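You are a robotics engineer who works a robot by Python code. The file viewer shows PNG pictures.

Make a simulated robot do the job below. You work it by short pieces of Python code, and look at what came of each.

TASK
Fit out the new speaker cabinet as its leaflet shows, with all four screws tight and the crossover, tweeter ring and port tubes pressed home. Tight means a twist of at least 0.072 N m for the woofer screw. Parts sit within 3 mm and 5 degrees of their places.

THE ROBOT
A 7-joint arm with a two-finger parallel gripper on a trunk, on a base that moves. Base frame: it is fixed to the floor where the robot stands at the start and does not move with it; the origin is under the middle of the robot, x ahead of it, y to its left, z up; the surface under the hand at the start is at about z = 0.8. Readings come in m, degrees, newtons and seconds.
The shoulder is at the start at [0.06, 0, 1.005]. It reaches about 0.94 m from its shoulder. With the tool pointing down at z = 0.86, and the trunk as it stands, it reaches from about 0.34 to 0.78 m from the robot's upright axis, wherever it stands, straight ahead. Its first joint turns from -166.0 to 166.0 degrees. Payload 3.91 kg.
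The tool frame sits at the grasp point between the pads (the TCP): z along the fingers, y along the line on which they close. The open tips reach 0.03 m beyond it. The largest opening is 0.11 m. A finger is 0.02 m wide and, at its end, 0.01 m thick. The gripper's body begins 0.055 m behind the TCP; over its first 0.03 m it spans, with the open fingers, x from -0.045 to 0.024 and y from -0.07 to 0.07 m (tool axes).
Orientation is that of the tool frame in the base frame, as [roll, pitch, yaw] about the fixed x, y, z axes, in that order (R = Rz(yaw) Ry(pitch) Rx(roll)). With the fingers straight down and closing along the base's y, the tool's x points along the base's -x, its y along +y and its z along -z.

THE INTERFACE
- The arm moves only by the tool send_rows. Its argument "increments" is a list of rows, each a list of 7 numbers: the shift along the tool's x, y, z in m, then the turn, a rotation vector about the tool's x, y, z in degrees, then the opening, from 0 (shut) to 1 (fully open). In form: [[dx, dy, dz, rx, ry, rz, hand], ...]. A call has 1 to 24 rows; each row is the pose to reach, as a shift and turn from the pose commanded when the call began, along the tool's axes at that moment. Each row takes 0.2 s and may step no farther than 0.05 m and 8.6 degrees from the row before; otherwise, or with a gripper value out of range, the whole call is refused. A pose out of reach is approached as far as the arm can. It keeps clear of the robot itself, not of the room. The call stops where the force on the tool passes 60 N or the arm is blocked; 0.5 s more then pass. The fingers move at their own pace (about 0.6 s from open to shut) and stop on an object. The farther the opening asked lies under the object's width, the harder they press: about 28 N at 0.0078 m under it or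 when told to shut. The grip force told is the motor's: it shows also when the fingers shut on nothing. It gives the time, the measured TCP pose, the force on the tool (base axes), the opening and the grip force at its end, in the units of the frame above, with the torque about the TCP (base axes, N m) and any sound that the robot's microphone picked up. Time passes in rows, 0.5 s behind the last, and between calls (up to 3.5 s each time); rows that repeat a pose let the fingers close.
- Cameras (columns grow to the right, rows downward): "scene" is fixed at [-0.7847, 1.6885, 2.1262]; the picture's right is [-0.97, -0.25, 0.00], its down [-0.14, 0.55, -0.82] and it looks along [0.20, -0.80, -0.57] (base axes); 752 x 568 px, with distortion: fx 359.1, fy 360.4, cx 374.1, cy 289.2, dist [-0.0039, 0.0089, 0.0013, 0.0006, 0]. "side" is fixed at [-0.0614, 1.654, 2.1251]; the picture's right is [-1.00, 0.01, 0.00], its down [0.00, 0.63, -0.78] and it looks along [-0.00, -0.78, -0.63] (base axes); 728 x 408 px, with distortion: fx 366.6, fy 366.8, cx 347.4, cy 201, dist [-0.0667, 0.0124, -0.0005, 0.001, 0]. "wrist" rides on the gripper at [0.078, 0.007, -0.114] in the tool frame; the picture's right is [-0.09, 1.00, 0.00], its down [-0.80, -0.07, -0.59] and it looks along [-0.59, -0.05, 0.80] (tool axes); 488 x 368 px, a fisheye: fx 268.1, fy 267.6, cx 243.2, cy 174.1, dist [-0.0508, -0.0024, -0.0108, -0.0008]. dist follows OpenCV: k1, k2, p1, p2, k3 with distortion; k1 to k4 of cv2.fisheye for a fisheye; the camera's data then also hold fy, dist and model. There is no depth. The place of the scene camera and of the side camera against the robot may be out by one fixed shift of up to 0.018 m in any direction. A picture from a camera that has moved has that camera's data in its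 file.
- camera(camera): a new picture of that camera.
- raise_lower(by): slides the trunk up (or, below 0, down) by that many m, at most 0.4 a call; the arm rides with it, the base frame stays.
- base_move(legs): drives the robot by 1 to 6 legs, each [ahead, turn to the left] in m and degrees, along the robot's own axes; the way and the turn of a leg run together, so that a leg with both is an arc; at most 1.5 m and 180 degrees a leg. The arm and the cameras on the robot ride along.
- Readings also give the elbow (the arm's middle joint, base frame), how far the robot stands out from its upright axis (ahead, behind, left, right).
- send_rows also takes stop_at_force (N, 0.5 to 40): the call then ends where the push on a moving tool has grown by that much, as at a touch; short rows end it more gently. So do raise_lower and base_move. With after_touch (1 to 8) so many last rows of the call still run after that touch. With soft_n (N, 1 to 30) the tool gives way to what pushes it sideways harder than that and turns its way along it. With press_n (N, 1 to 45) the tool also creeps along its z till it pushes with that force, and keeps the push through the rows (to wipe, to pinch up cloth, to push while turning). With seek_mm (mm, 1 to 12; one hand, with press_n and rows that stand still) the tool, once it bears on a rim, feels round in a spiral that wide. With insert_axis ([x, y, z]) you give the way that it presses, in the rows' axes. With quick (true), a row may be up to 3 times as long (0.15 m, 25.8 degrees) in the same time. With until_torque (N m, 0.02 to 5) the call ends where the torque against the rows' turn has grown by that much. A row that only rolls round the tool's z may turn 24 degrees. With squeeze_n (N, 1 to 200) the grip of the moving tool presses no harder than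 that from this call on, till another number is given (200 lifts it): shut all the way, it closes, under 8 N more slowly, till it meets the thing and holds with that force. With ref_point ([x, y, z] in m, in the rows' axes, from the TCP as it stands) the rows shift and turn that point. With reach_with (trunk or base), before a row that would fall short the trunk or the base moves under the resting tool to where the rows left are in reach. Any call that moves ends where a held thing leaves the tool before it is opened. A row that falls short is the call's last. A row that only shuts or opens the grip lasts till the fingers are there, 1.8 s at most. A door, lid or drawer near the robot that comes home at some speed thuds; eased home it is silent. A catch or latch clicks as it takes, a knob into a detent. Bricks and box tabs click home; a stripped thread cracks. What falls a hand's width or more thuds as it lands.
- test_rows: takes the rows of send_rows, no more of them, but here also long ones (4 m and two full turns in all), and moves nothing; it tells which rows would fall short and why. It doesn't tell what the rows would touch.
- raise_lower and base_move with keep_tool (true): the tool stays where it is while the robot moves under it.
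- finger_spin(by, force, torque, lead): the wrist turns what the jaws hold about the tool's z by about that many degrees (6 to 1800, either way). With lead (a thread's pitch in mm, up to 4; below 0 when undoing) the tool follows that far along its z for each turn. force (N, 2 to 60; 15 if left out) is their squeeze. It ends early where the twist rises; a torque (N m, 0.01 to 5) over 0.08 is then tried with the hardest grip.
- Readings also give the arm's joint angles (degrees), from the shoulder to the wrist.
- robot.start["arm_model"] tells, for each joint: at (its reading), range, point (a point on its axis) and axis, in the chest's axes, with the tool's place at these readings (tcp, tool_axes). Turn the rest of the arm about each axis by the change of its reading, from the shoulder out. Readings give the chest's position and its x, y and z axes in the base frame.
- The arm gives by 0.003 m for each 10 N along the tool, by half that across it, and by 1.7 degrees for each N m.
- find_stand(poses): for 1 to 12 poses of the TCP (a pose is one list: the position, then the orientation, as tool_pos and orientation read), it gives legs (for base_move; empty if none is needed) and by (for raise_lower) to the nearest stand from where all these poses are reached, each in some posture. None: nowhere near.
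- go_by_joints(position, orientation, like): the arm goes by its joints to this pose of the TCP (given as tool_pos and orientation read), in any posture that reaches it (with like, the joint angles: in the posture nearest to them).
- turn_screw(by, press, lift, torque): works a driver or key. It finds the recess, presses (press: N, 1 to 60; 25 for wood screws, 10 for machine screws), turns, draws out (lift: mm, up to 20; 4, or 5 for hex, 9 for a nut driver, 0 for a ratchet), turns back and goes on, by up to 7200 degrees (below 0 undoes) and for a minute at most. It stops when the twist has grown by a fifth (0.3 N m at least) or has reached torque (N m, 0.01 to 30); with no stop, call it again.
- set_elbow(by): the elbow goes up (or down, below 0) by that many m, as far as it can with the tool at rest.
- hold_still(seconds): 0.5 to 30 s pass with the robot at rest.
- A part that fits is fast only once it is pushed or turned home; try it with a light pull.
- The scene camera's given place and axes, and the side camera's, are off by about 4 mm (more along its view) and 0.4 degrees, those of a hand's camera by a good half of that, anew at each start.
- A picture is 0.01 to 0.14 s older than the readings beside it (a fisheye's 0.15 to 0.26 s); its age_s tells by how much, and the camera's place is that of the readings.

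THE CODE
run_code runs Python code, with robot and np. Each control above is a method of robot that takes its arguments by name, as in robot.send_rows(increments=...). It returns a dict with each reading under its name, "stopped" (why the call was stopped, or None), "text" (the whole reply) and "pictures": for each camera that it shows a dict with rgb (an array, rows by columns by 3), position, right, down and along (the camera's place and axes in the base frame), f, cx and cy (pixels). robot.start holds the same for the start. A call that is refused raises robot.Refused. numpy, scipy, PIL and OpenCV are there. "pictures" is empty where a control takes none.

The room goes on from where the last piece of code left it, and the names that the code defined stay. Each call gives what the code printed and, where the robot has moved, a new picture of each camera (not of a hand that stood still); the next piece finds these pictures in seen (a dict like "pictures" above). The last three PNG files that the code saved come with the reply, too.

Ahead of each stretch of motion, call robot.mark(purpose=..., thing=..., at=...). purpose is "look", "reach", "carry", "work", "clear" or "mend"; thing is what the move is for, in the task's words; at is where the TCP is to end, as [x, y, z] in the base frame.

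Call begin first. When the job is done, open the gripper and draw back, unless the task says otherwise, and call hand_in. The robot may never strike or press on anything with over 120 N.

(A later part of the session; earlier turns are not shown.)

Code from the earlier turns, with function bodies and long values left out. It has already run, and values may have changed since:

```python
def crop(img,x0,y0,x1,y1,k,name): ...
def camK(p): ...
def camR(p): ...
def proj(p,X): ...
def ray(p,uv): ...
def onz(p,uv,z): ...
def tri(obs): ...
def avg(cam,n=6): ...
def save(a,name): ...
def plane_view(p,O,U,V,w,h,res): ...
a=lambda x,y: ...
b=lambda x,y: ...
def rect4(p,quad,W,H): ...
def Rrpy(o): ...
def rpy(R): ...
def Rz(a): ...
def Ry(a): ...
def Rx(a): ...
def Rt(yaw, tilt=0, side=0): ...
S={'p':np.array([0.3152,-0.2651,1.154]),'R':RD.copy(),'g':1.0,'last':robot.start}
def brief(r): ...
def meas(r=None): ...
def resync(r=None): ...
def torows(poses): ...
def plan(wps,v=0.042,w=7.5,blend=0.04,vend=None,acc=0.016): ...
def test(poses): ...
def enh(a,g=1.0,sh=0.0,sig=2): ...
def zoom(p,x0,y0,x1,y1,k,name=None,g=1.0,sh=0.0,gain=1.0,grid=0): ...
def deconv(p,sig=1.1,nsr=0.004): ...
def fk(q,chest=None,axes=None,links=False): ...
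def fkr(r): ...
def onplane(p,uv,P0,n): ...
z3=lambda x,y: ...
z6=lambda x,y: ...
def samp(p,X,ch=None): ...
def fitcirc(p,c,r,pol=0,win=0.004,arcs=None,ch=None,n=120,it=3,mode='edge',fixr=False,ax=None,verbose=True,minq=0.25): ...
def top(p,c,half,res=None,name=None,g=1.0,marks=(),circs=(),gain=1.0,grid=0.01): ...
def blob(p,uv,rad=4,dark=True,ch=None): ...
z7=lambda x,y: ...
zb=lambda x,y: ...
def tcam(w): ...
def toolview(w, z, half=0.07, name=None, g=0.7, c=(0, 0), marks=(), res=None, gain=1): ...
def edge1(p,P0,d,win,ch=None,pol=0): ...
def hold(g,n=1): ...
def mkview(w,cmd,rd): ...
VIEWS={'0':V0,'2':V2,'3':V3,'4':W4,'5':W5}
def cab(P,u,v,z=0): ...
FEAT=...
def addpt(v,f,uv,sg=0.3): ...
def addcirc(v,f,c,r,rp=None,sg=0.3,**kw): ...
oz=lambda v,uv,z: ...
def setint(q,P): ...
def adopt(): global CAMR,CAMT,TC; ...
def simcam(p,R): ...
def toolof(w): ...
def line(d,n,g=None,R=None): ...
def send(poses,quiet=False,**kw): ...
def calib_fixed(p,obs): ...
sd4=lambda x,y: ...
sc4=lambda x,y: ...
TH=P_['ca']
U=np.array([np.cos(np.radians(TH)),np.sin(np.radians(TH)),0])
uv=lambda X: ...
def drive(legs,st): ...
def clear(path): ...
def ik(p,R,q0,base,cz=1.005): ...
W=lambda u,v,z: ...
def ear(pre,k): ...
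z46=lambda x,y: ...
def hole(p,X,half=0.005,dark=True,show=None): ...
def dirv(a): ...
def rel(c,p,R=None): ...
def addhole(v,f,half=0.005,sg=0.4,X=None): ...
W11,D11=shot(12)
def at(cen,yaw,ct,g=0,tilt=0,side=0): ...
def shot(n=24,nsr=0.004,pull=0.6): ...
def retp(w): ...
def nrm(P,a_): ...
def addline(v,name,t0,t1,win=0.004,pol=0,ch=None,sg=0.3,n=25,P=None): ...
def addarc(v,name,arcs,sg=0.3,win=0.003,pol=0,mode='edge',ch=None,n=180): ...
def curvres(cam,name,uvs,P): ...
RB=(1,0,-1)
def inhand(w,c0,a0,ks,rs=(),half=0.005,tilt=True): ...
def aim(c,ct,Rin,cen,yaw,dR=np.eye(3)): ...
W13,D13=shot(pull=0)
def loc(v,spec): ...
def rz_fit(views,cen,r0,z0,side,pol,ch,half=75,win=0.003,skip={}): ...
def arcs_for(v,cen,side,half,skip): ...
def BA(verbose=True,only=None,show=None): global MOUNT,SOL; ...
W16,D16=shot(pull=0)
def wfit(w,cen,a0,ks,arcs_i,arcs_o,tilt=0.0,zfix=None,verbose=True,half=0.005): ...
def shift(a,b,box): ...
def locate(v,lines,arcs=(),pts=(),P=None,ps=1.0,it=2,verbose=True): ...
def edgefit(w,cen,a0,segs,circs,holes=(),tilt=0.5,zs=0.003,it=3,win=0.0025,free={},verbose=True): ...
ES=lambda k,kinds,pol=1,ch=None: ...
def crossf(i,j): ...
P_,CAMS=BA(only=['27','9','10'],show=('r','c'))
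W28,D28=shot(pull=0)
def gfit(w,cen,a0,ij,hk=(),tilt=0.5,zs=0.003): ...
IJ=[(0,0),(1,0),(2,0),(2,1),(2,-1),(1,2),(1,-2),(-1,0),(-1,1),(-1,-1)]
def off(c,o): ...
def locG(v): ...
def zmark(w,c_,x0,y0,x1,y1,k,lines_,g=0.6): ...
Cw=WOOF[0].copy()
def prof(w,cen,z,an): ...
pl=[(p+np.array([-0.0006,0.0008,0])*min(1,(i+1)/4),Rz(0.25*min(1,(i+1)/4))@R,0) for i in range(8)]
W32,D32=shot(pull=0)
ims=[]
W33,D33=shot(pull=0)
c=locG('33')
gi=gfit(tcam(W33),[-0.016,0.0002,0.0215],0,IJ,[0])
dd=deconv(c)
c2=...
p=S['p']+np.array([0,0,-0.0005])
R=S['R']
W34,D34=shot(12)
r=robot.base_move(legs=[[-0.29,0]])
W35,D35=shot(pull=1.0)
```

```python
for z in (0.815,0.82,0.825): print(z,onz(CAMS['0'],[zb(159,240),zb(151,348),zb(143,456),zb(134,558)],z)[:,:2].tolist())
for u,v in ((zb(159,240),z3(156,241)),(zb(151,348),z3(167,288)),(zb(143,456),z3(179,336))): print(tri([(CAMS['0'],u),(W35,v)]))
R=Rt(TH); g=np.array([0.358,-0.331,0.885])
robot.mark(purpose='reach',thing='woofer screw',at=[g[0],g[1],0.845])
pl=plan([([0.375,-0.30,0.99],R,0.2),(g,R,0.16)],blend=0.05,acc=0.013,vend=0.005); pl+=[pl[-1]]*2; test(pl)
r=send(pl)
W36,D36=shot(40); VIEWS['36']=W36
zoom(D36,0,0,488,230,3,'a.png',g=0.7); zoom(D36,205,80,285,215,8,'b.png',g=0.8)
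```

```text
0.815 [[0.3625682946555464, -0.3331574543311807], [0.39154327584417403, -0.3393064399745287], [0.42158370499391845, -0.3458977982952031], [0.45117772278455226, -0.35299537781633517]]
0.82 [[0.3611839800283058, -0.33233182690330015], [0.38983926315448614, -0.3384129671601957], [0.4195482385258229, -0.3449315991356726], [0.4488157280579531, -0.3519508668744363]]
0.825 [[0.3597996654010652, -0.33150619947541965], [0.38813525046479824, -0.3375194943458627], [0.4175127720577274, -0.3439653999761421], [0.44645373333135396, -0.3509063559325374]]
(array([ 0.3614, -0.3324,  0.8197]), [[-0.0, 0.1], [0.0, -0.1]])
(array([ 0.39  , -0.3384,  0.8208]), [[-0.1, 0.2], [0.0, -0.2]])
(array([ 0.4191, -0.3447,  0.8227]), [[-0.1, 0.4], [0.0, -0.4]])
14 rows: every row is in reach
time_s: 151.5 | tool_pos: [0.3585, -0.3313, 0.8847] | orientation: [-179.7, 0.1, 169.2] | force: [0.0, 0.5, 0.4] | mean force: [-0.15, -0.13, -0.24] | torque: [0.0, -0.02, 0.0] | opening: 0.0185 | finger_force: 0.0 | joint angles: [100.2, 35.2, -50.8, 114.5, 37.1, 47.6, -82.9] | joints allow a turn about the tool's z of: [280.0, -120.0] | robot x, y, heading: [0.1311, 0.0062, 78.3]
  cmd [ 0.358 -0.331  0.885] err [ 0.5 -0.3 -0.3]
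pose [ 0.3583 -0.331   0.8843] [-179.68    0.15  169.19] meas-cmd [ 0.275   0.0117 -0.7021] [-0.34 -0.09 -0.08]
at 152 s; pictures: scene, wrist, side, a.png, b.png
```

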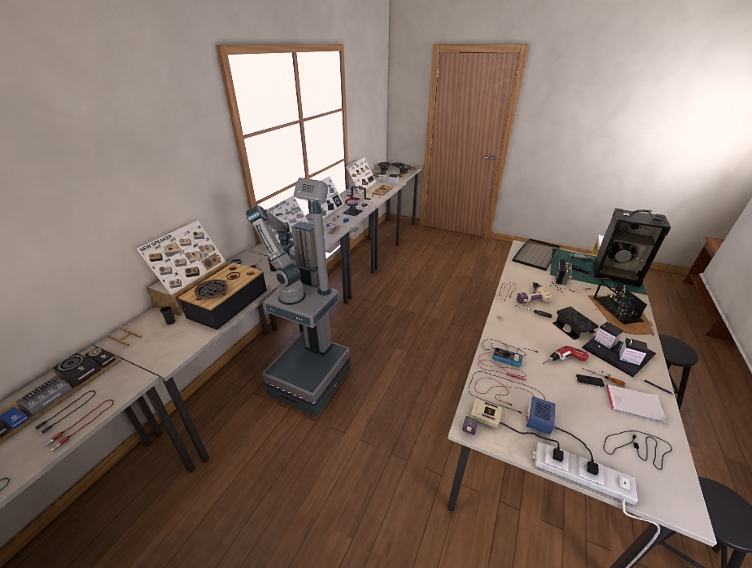

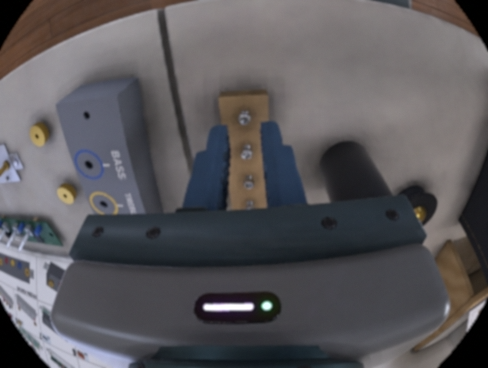

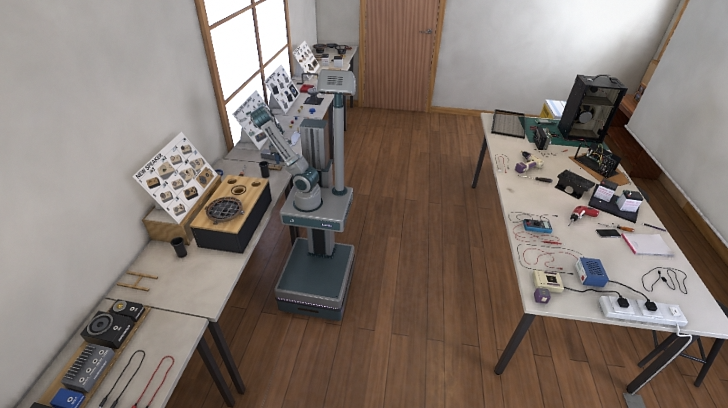

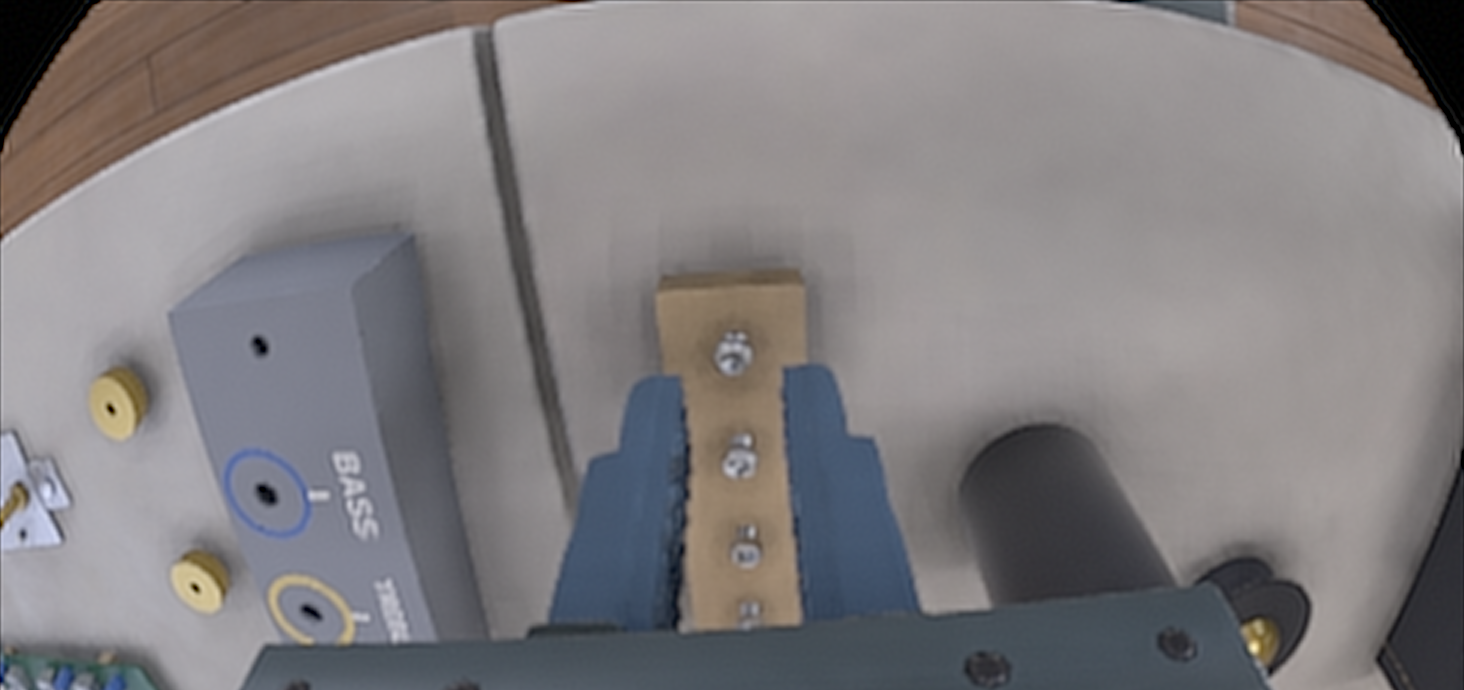

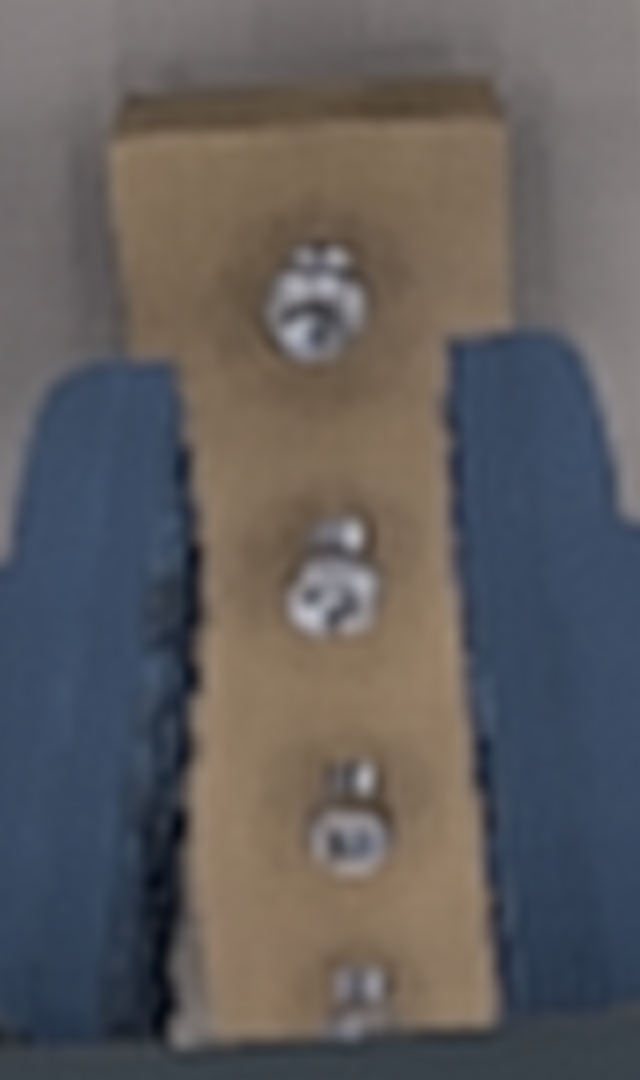

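```python
z8=lambda x,y:(205+(x+.5)/8-.5,80+(y+.5)/8-.5)
c35=locate('35',[('right',-0.1,-0.06,0.4),('right',0.06,0.1,0.4),('far',-0.22,-0.2,0.6)],[('twr',[(0,359)],0.25,'dark',0),('pf',[(0,359)],0.3,'edge',1)],ps=1.5)
d35=deconv(c35)
zoom(d35,35,55,85,135,12,'a.png',g=0.9); zoom(D36,228,100,264,165,16,'b.png',g=1.0)
for k,(u0,u35,u36) in {'blk1':(zb(243,180),z3(176,208),z8(508,122)),'blk2':(zb(101,174),z3(141,221),z8(112,137)),'blk1b':(zb(243,170),z3(189,201),z8(492,80))}.items():
    print(k,tri([(CAMS['0'],u0),(c35,u35),(W36,u36)]))
for u0,u35,u36 in ((zb(159,243),z3(155,241),z8(317,320)),(zb(151,350),z3(166,288),z8(331,603)),(zb(143,459),z3(179,336),z8(349,845))): print(tri([(CAMS['0'],u0),(c35,u35),(W36,u36)]))
print('shank feet',onz(W36,[z8(322,262),z8(341,535),z8(353,777),z8(360,982)],0.811))
```

```text
loc [-0.16  1.41 -1.  ] [-0.18 -0.53  0.13] [('right', 20, 0.51), ('right', 20, 0.1), ('far', 12, -0.92), ('twr', 117, 0.26), ('pf', 117, 0.38)] []
blk1 (array([ 0.3521, -0.3117,  0.8123]), [[-0.4, 1.2], [0.1, -1.5], [-0.0, 0.2]])
blk2 (array([ 0.3457, -0.3476,  0.8069]), [[-0.4, 0.4], [0.1, -0.6], [0.6, 0.2]])
blk1b (array([ 0.3527, -0.3126,  0.798 ]), [[-0.2, 1.0], [0.1, -1.2], [-0.3, 0.2]])
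(array([ 0.3635, -0.333 ,  0.8186]), [[-0.1, 0.6], [-0.1, -0.2], [0.0, -0.9]])
(array([ 0.3921, -0.3392,  0.8202]), [[-0.3, 1.0], [-0.2, -0.2], [0.6, -1.7]])
(array([ 0.4217, -0.3455,  0.8213]), [[-0.2, 1.0], [-0.2, -0.4], [0.4, -1.2]])
shank feet [[ 0.3618 -0.332   0.811 ]
 [ 0.3916 -0.3384  0.811 ]
 [ 0.4219 -0.3454  0.811 ]
 [ 0.4519 -0.3527  0.811 ]]
at 152 s; pictures: a.png, b.png
```

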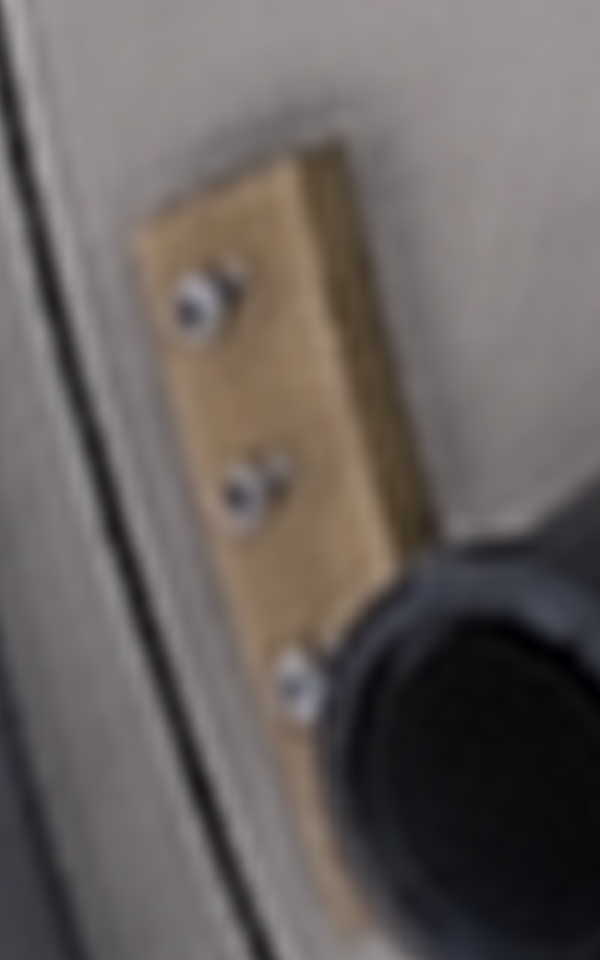

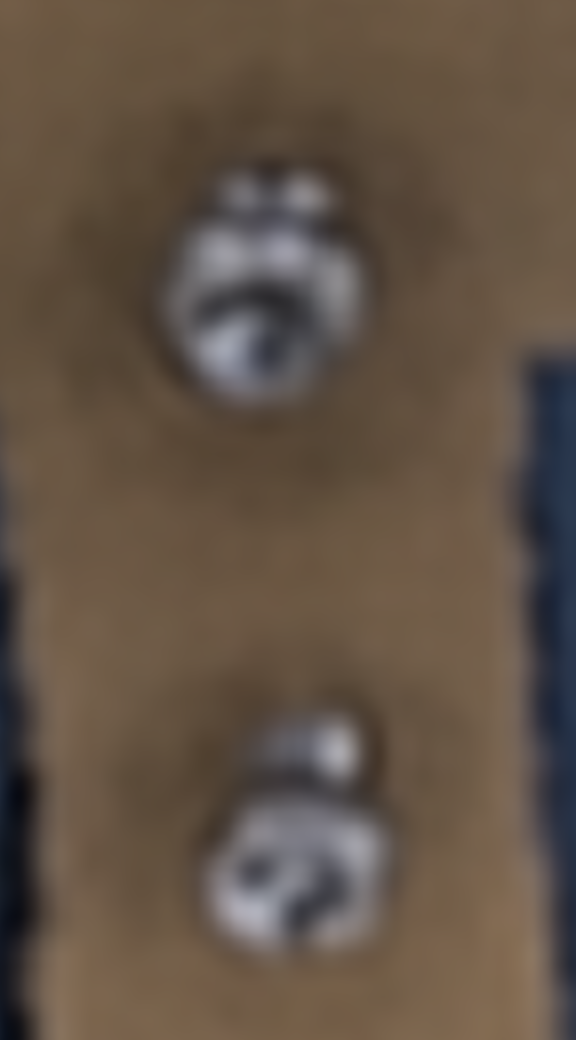

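```python
z16=lambda x,y:(228+(x+.5)/16-.5,100+(y+.5)/16-.5)
for z in (0.818,0.8195,0.821): print(z,onz(W36,[z16(262,310),z16(297,870)],z)[:,:2].tolist())
print(onz(W36,[z16(272,165),z16(310,708)],0.8115)+0.002*U)
h1=onz(W36,z16(262,310),0.8192)[0]
W36['tp2'],W36['tR2']=W36['tp'],W36['tR']
R=Rt(TH); g=h1+R@np.array([0.0058,0,0]); g[2]=0.8455
p,R=rel(W36,g,R)
pl=plan([(p+np.array([0,0,0.015]),R,0.15),(p,R,0.15)],v=0.015,acc=0.007,blend=0.005,vend=0.002); pl+=[pl[-1]]
r=send(pl)
W37,D37=shot(40,pull=0); VIEWS['37']=W37
toolview(D37,0.026,0.025,name='a.png',g=0.8,c=(-0.003,0))
```

```text
0.818 [[0.36386495562504023, -0.3333031152882689], [0.3940496816731908, -0.34003780417703167]]
0.8195 [[0.3631884993655692, -0.3331036921616202], [0.39312225901335573, -0.339782386484612]]
0.821 [[0.3625120431060982, -0.3329042690349716], [0.3921948363535207, -0.33952696879219235]]
[[ 0.3615 -0.332   0.8115]
 [ 0.3908 -0.3383  0.8115]]
time_s: 152.8 | tool_pos: [0.3561, -0.3329, 0.8464] | orientation: [179.9, -0.2, 169.1] | force: [0.1, 0.0, -0.5] | torque: [-0.05, -0.02, 0.0] | opening: 0.0161 | finger_force: 0.0 | joint angles: [103.0, 39.5, -47.7, 114.9, 42.0, 44.6, -86.7] | joints allow a turn about the tool's z of: [280.0, -120.0] | robot x, y, heading: [0.1311, 0.0062, 78.3]
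  cmd [ 0.3575 -0.3321  0.8458] err [-1.4152 -0.8317  0.6192]
pose [ 0.3573 -0.3326  0.8459] [179.91  -0.2  169.15] meas-cmd [-0.2528 -0.5763  0.1307] [-0.11  0.12 -0.17]
at 153 s; pictures: scene, wrist, side, a.png
```

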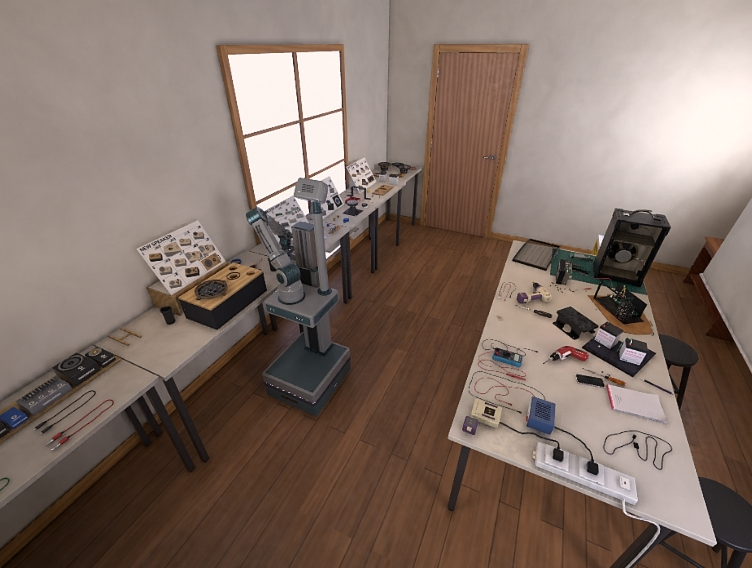

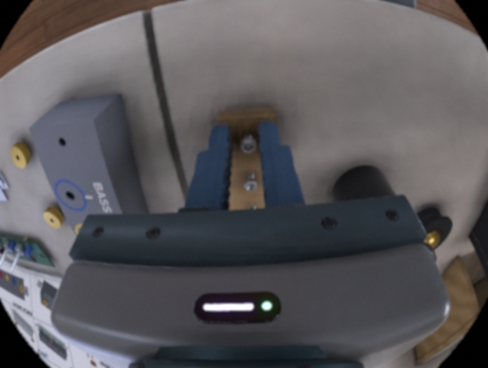

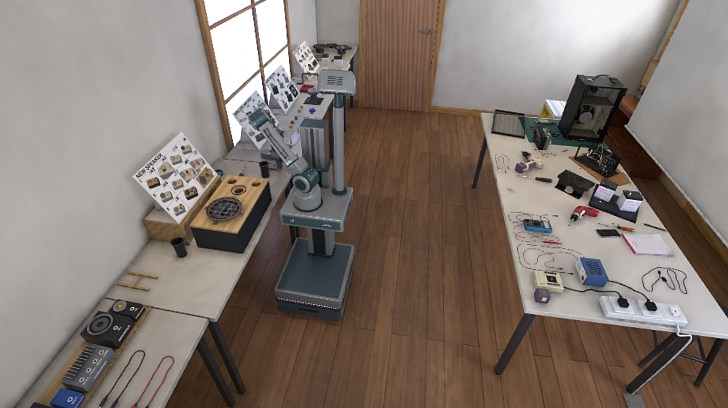

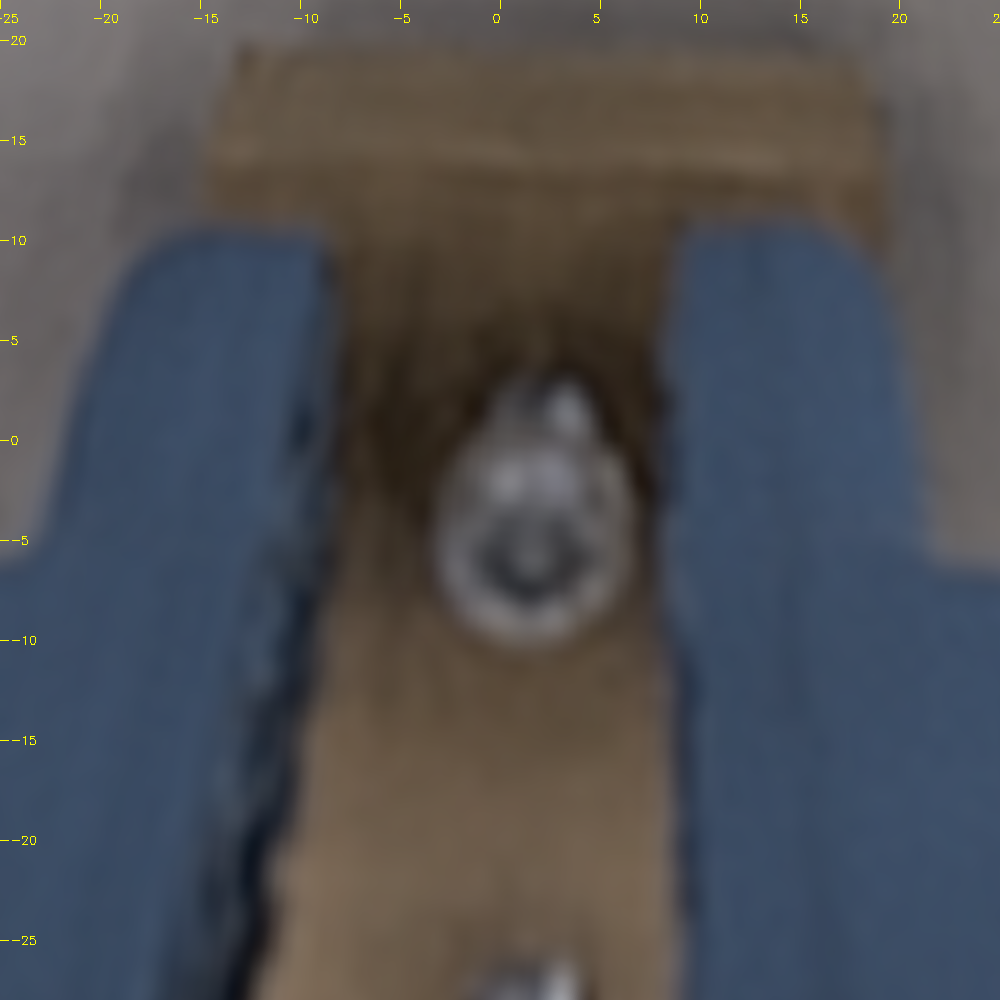

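```python
def lin(w,g=2.2): q=dict(w); q['rgb']=255*(np.clip(w['rgb'],0,255)/255)**g; return q
def radprof(w,X,rmax=0.006,ch=None):
    rs=np.arange(0,rmax,0.0004); an=np.arange(0,360,15.); P3=np.array(X)+np.array([dirv(a_) for a_ in an])[:,None,:]*rs[None,:,None]
    v=samp(w,P3,ch)[0].mean(0); return v
def halfr(w,X,rmax=0.0064,ch=None):
    out=[]
    for g_ in (1.0,2.2):
        v=radprof(lin(w,g_),X,rmax,ch); rs=np.arange(0,rmax,0.0004); a_,b_=v[:3].mean(),v[-2:].mean(); t=(v-a_)/(b_-a_); j=np.where(t>0.5)[0][0]; out.append(round(2000*np.interp(0.5,t[j-1:j+1],rs[j-1:j+1]),2))
    return out
c10=CAMS['10']; X=hole(c10,FEAT['g2'](P_)); print('gasket',halfr(c10,X),radprof(c10,X).round())
X=hole(tcam(W11),[0.0655,-0.012,0.0238]); print('gasket b',halfr(tcam(W11),X,ch=RB),radprof(tcam(W11),X,ch=RB).round())
X=hole(tcam(W13),[0.0655,-0.012,0.0235]); print('gasket c',halfr(tcam(W13),X),radprof(tcam(W13),X).round())
X=hole(W16,FEAT['w1'](P_)); print('woofer',halfr(W16,X),radprof(W16,X).round())
X=hole(tcam(W28),[0.0779,0.0004,0.0327],0.004); print('grille',halfr(tcam(W28),X,0.0052),radprof(tcam(W28),X,0.0052).round())
X=hole(CAMS['5'],FEAT['S4'](P_)); print('cabinet',halfr(CAMS['5'],X),radprof(CAMS['5'],X).round())
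for g_ in (1.0,2.2):
    q=lin(tcam(W37),g_)
    for x,z in ((-0.005,0.026),(-0.0025,0.033)):
        ys=np.arange(-0.005,0.0081,0.0005); print(g_,x,samp(q,np.array([[x,y,z] for y in ys]),(0,0,1))[0].round())
```

```text
gasket [np.float64(6.29), np.float64(6.57)] [47. 47. 47. 46. 46. 46. 50. 60. 74. 86. 93. 96. 97. 97. 97.]
gasket b [np.float64(5.36), np.float64(6.24)] [ 6.  6.  6.  6.  5.  4.  1. -1. -4. -5. -6. -7. -7. -7. -7.]
gasket c [np.float64(6.1), np.float64(6.59)] [ 36.  37.  40.  42.  43.  45.  52.  67.  87. 106. 117. 122. 122. 122. 122.]
woofer [np.float64(6.05), np.float64(5.33)] [137. 138. 138. 137. 134. 126. 113.  95.  73.  53.  38.  29.  27.  27.  28.]
grille [np.float64(6.84), np.float64(7.26)] [ 68.  68.  68.  67.  67.  66.  69.  85. 118. 157. 190. 208. 214.]
cabinet [np.float64(4.69), np.float64(5.59)] [ 18.  19.  21.  28.  40.  57.  76.  93. 108. 118. 123. 126. 127. 127. 127.]
1.0 -0.005 [25. 25. 29. 37. 49. 61. 67. 67. 64. 60. 58. 59. 62. 64. 63. 59. 56. 57. 60. 64. 65. 61. 54. 44. 37. 39. 49.]
1.0 -0.0025 [14. 15. 16. 17. 17. 16. 17. 21. 30. 39. 46. 49. 50. 53. 59. 68. 75. 72. 60. 43. 27. 18. 15. 16. 17. 22. 30.]
2.2 -0.005 [ 1.  2.  2.  4.  7. 11. 13. 14. 12. 11. 10. 10. 11. 12. 12. 10.  9.  9. 11. 12. 12. 11.  8.  5.  4.  4.  7.]
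2.2 -0.0025 [ 0.  0.  1.  1.  1.  1.  1.  1.  2.  4.  6.  7.  7.  8. 10. 14. 17. 16. 11.  5.  2.  1.  1.  1.  1.  1.  2.]
at 153 s; pictures: none, as the robot has not moved
```

```python
p=S['p']+S['R']@np.array([0.003,0.0016,-0.004]); R=S['R']
r=send([(p,R,0.15),(p,R,0.15),(p,R,0.15)],quiet=True)
W38,D38=shot(20,pull=0)
a1=toolview(D38,0.0255,0.02,g=0.8,c=(-0.003,0),res=0.00008)
r=send([(p,R,0.0),(p,R,0.0)])
W39,D39=shot(20,pull=0)
a2=toolview(D39,0.0255,0.02,g=0.8,c=(-0.003,0),res=0.00008)
r=send([(p+np.array([0,0,dz]),R,0) for dz in (0.003,0.008,0.015,0.024,0.032,0.036,0.036,0.036)])
W40,D40=shot(40,pull=0)
a3=toolview(D40,0.0255,0.02,g=0.7,c=(-0.003,0),res=0.00008)
save(np.hstack([a1,a2,a3]),'a.png')
```

```text
pose [ 0.3543 -0.3312  0.8499] [179.9   -0.15 169.18] meas-cmd [-0.5412 -1.2199  0.1167] [-0.11  0.07 -0.14]
time_s: 154.2 | tool_pos: [0.3542, -0.3321, 0.8508] | orientation: [179.9, -0.1, 169.1] | force: [0.7, 0.0, 0.6] | mean force: [0.1, 0.29, 0.3] | torque: [-0.01, 0.04, 0.01] | opening: 0.0078 | finger_force: 27.7 | joint angles: [102.8, 38.8, -48.1, 115.4, 41.5, 44.7, -86.7] | joints allow a turn about the tool's z of: [280.0, -120.0] | robot x, y, heading: [0.1311, 0.0062, 78.3]
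  cmd [ 0.3549 -0.33    0.8498] err [-0.6678 -2.1431  1.0076]
pose [ 0.3542 -0.3312  0.85  ] [179.9   -0.15 169.18] meas-cmd [-0.6484 -1.2837  0.1644] [-0.12  0.07 -0.14]
time_s: 155.9 | tool_pos: [0.3532, -0.3319, 0.8869] | orientation: [179.9, -0.1, 169.1] | force: [1.1, 0.4, 0.2] | mean force: [-0.08, -0.27, 0.03] | torque: [-0.02, -0.02, 0.01] | opening: 0.0078 | finger_force: 27.9 | joint angles: [100.0, 35.3, -51.7, 114.5, 37.2, 48.5, -83.4] | joints allow a turn about the tool's z of: [280.0, -120.0] | robot x, y, heading: [0.1311, 0.0062, 78.3]
  cmd [ 0.3549 -0.33    0.8858] err [-1.6678 -1.9431  1.1076]
pose [ 0.3545 -0.3307  0.8872] [179.86  -0.09 169.2 ] meas-cmd [-0.3912 -0.7452  1.3999] [-0.09 -0.   -0.12]
at 156 s; pictures: scene, wrist, side, a.png
```

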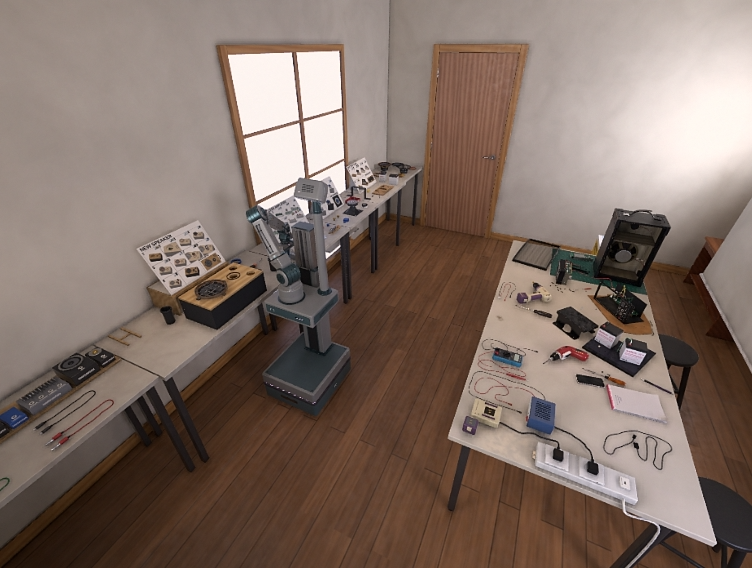

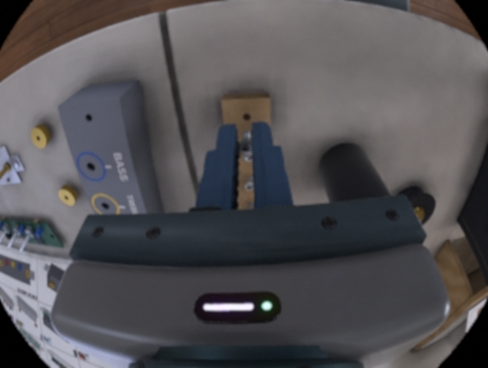

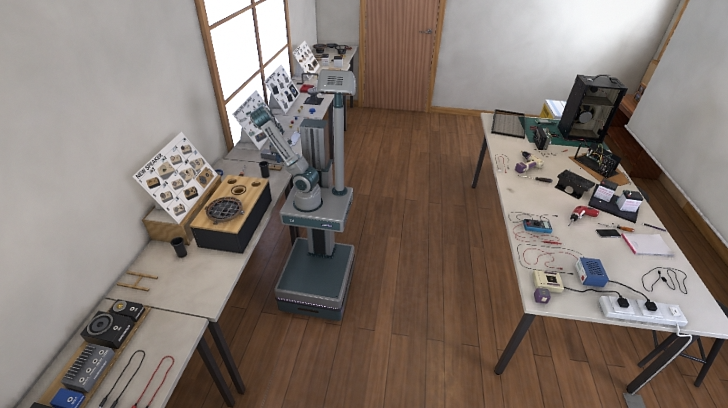

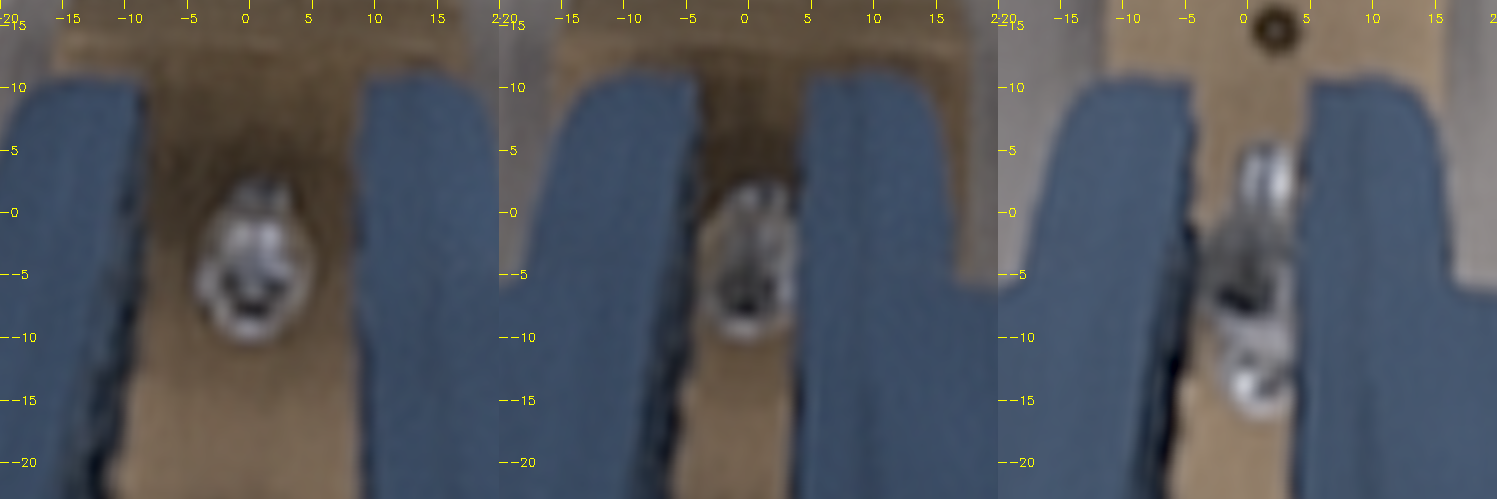

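```python
import inspect
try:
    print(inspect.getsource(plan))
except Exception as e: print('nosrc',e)
import dis
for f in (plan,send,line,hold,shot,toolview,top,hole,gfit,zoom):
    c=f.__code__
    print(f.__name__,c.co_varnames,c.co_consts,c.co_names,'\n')
w,d=shot(24)
print(w.keys())
save(d['rgb'],'a.png')
sc=avg('scene',6); sd=avg('side',6)
zoom(sc,150,150,400,400,4,'b.png')
zoom(sd,100,100,350,300,4,'c.png')
```

```text
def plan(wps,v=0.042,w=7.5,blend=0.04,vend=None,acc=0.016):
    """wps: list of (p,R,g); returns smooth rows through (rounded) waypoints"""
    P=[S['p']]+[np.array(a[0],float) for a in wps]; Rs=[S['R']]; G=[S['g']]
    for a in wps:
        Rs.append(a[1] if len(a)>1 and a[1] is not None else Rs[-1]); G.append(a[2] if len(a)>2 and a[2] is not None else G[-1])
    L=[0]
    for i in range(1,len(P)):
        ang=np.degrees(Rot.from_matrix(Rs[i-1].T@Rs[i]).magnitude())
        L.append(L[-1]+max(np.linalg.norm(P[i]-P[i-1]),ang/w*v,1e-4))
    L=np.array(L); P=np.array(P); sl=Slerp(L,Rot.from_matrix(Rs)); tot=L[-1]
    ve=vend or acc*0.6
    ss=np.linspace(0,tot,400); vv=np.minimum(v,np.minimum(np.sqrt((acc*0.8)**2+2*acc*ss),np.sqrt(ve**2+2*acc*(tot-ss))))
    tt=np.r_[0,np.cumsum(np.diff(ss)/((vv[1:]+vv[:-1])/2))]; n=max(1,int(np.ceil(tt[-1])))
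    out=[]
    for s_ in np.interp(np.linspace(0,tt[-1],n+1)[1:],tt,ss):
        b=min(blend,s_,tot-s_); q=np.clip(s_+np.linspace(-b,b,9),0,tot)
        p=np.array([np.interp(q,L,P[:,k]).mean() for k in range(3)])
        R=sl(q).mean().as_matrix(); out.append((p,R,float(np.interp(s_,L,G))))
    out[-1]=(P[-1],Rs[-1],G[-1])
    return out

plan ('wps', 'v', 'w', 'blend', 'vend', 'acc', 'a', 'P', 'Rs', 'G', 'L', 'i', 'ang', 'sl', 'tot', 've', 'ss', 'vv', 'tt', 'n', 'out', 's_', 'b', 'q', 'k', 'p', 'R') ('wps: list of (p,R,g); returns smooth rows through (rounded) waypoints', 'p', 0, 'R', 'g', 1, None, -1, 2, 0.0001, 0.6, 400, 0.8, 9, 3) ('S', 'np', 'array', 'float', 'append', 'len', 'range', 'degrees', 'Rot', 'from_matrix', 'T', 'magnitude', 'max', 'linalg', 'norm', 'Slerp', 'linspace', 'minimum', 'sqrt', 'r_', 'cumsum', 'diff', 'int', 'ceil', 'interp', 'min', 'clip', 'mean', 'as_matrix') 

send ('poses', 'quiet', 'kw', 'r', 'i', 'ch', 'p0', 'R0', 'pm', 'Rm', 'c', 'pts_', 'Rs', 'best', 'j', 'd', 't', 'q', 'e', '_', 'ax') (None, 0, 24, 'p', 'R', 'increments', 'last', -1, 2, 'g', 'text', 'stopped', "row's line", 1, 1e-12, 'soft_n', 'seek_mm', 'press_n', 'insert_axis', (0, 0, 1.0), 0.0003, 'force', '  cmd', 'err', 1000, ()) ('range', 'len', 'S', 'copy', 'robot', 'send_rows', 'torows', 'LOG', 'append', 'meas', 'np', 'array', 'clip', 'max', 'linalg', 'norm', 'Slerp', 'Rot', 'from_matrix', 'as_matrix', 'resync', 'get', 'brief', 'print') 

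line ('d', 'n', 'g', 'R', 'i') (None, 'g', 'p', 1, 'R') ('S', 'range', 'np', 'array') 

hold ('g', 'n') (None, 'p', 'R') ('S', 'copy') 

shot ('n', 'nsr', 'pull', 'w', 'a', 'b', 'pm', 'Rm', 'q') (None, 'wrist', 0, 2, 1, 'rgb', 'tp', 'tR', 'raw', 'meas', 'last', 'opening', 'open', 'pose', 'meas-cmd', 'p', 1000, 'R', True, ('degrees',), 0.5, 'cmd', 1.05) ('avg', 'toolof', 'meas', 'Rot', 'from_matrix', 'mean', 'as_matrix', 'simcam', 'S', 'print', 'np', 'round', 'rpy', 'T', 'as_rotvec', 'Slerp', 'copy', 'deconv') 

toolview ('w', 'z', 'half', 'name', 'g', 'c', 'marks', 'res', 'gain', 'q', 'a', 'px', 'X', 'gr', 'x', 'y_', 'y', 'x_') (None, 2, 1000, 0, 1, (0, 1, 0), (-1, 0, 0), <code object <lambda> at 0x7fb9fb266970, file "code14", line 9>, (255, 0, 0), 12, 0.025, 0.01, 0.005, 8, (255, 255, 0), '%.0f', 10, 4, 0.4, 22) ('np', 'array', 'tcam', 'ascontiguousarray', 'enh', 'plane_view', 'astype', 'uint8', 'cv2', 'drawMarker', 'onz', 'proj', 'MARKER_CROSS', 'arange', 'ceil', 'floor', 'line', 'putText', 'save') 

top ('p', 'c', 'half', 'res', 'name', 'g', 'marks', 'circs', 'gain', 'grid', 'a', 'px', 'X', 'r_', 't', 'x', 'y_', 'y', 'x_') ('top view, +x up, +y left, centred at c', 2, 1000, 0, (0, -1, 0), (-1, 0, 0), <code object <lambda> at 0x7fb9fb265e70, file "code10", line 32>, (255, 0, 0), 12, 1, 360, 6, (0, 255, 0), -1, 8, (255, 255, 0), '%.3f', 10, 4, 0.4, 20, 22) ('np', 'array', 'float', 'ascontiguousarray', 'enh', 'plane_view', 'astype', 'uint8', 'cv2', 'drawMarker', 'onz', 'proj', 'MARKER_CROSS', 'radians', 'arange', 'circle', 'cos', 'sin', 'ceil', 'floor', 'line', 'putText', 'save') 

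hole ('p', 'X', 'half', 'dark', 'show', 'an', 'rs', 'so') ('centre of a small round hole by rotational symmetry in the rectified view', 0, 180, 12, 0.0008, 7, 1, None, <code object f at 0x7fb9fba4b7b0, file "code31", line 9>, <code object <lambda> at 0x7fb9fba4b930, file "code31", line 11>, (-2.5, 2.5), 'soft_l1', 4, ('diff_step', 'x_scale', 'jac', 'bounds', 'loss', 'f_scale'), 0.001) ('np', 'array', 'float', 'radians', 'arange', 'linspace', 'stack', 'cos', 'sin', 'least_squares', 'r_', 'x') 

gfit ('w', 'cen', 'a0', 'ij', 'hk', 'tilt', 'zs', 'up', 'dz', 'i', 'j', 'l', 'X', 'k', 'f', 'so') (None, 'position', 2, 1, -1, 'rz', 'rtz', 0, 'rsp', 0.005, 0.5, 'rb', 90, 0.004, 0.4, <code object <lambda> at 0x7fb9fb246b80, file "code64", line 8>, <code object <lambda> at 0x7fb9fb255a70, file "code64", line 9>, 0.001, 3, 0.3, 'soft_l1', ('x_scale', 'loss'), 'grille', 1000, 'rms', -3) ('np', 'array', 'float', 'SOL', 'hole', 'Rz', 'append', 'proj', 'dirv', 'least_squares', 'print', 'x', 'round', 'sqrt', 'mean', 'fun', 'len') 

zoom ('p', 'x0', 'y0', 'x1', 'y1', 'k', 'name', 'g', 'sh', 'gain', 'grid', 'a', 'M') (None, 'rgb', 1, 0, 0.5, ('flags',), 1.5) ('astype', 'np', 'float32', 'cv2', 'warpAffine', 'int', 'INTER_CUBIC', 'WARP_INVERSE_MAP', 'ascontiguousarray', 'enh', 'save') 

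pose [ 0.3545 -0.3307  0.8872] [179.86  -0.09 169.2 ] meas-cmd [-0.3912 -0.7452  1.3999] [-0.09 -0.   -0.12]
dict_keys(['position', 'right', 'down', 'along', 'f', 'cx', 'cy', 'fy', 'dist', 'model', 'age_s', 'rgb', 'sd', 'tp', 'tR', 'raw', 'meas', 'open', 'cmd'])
at 156 s; pictures: a.png, b.png, c.png
```

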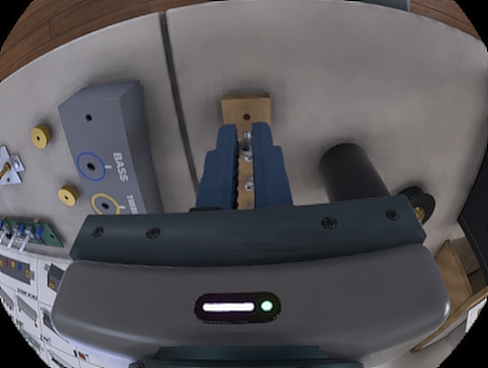

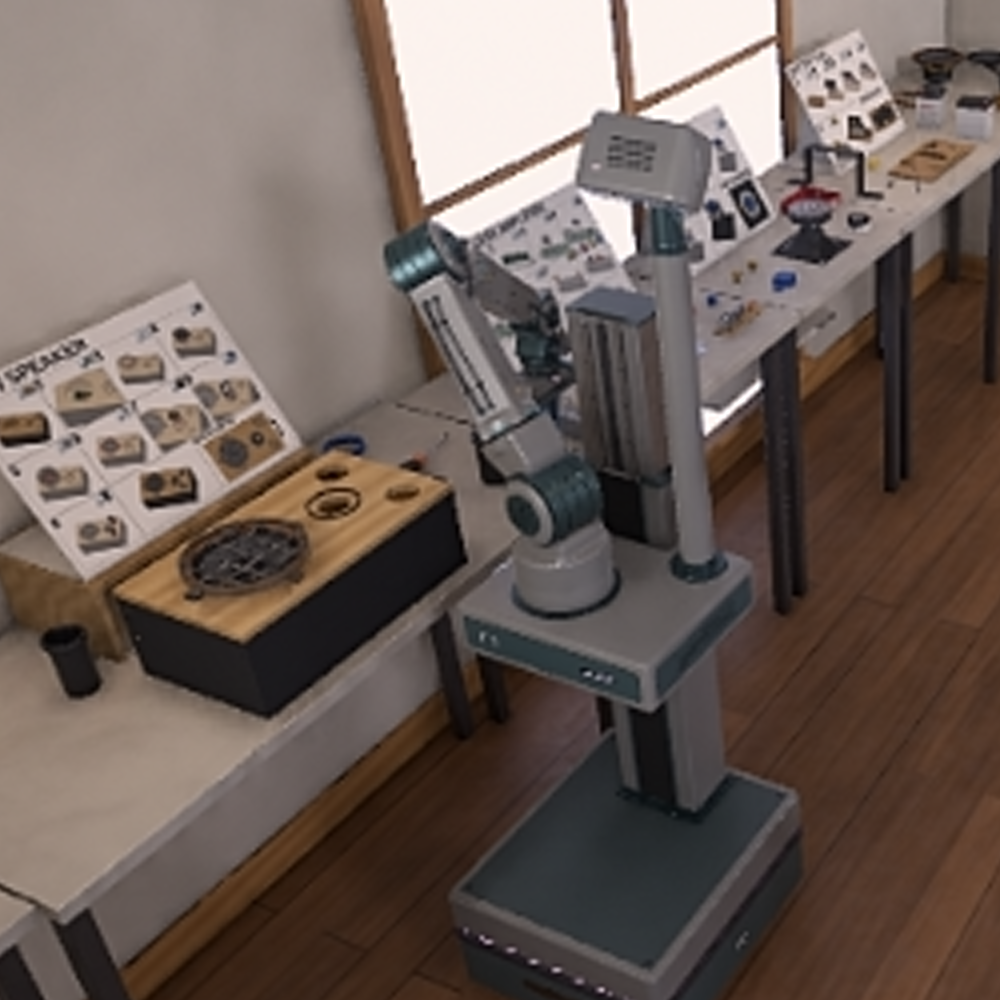

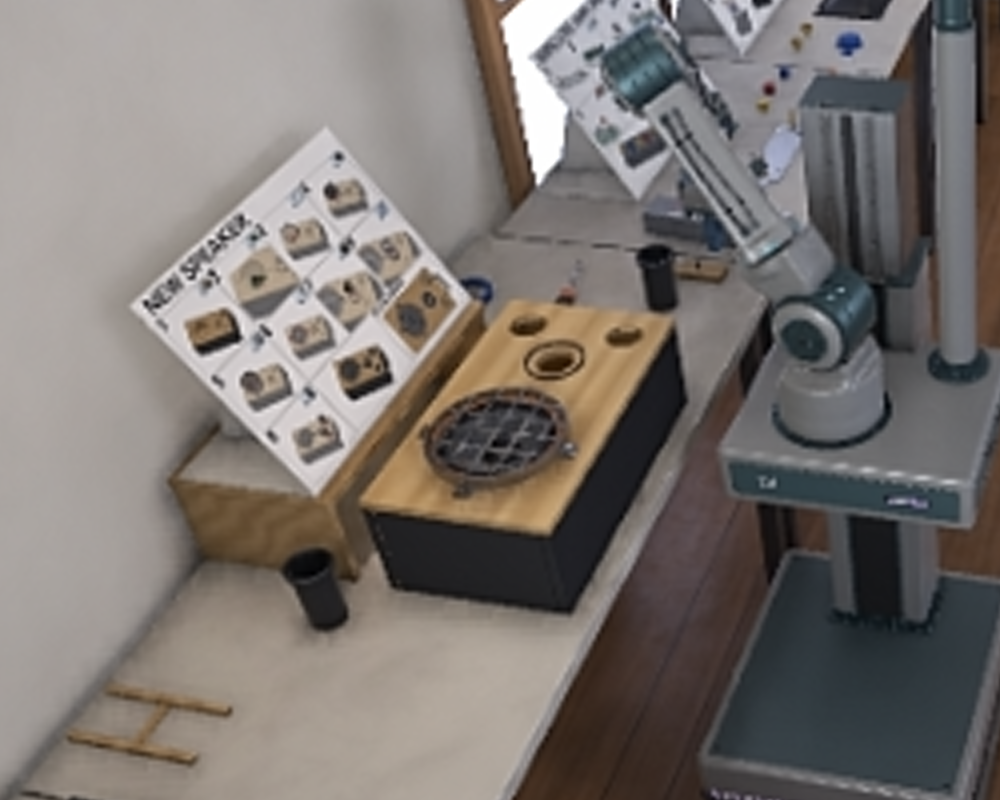

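```python
zoom(d,215,105,280,170,15,'a.png',g=0.7)
toolview(d,0.0255,0.025,'b.png')
```

```text
at 156 s; pictures: a.png, b.png
```

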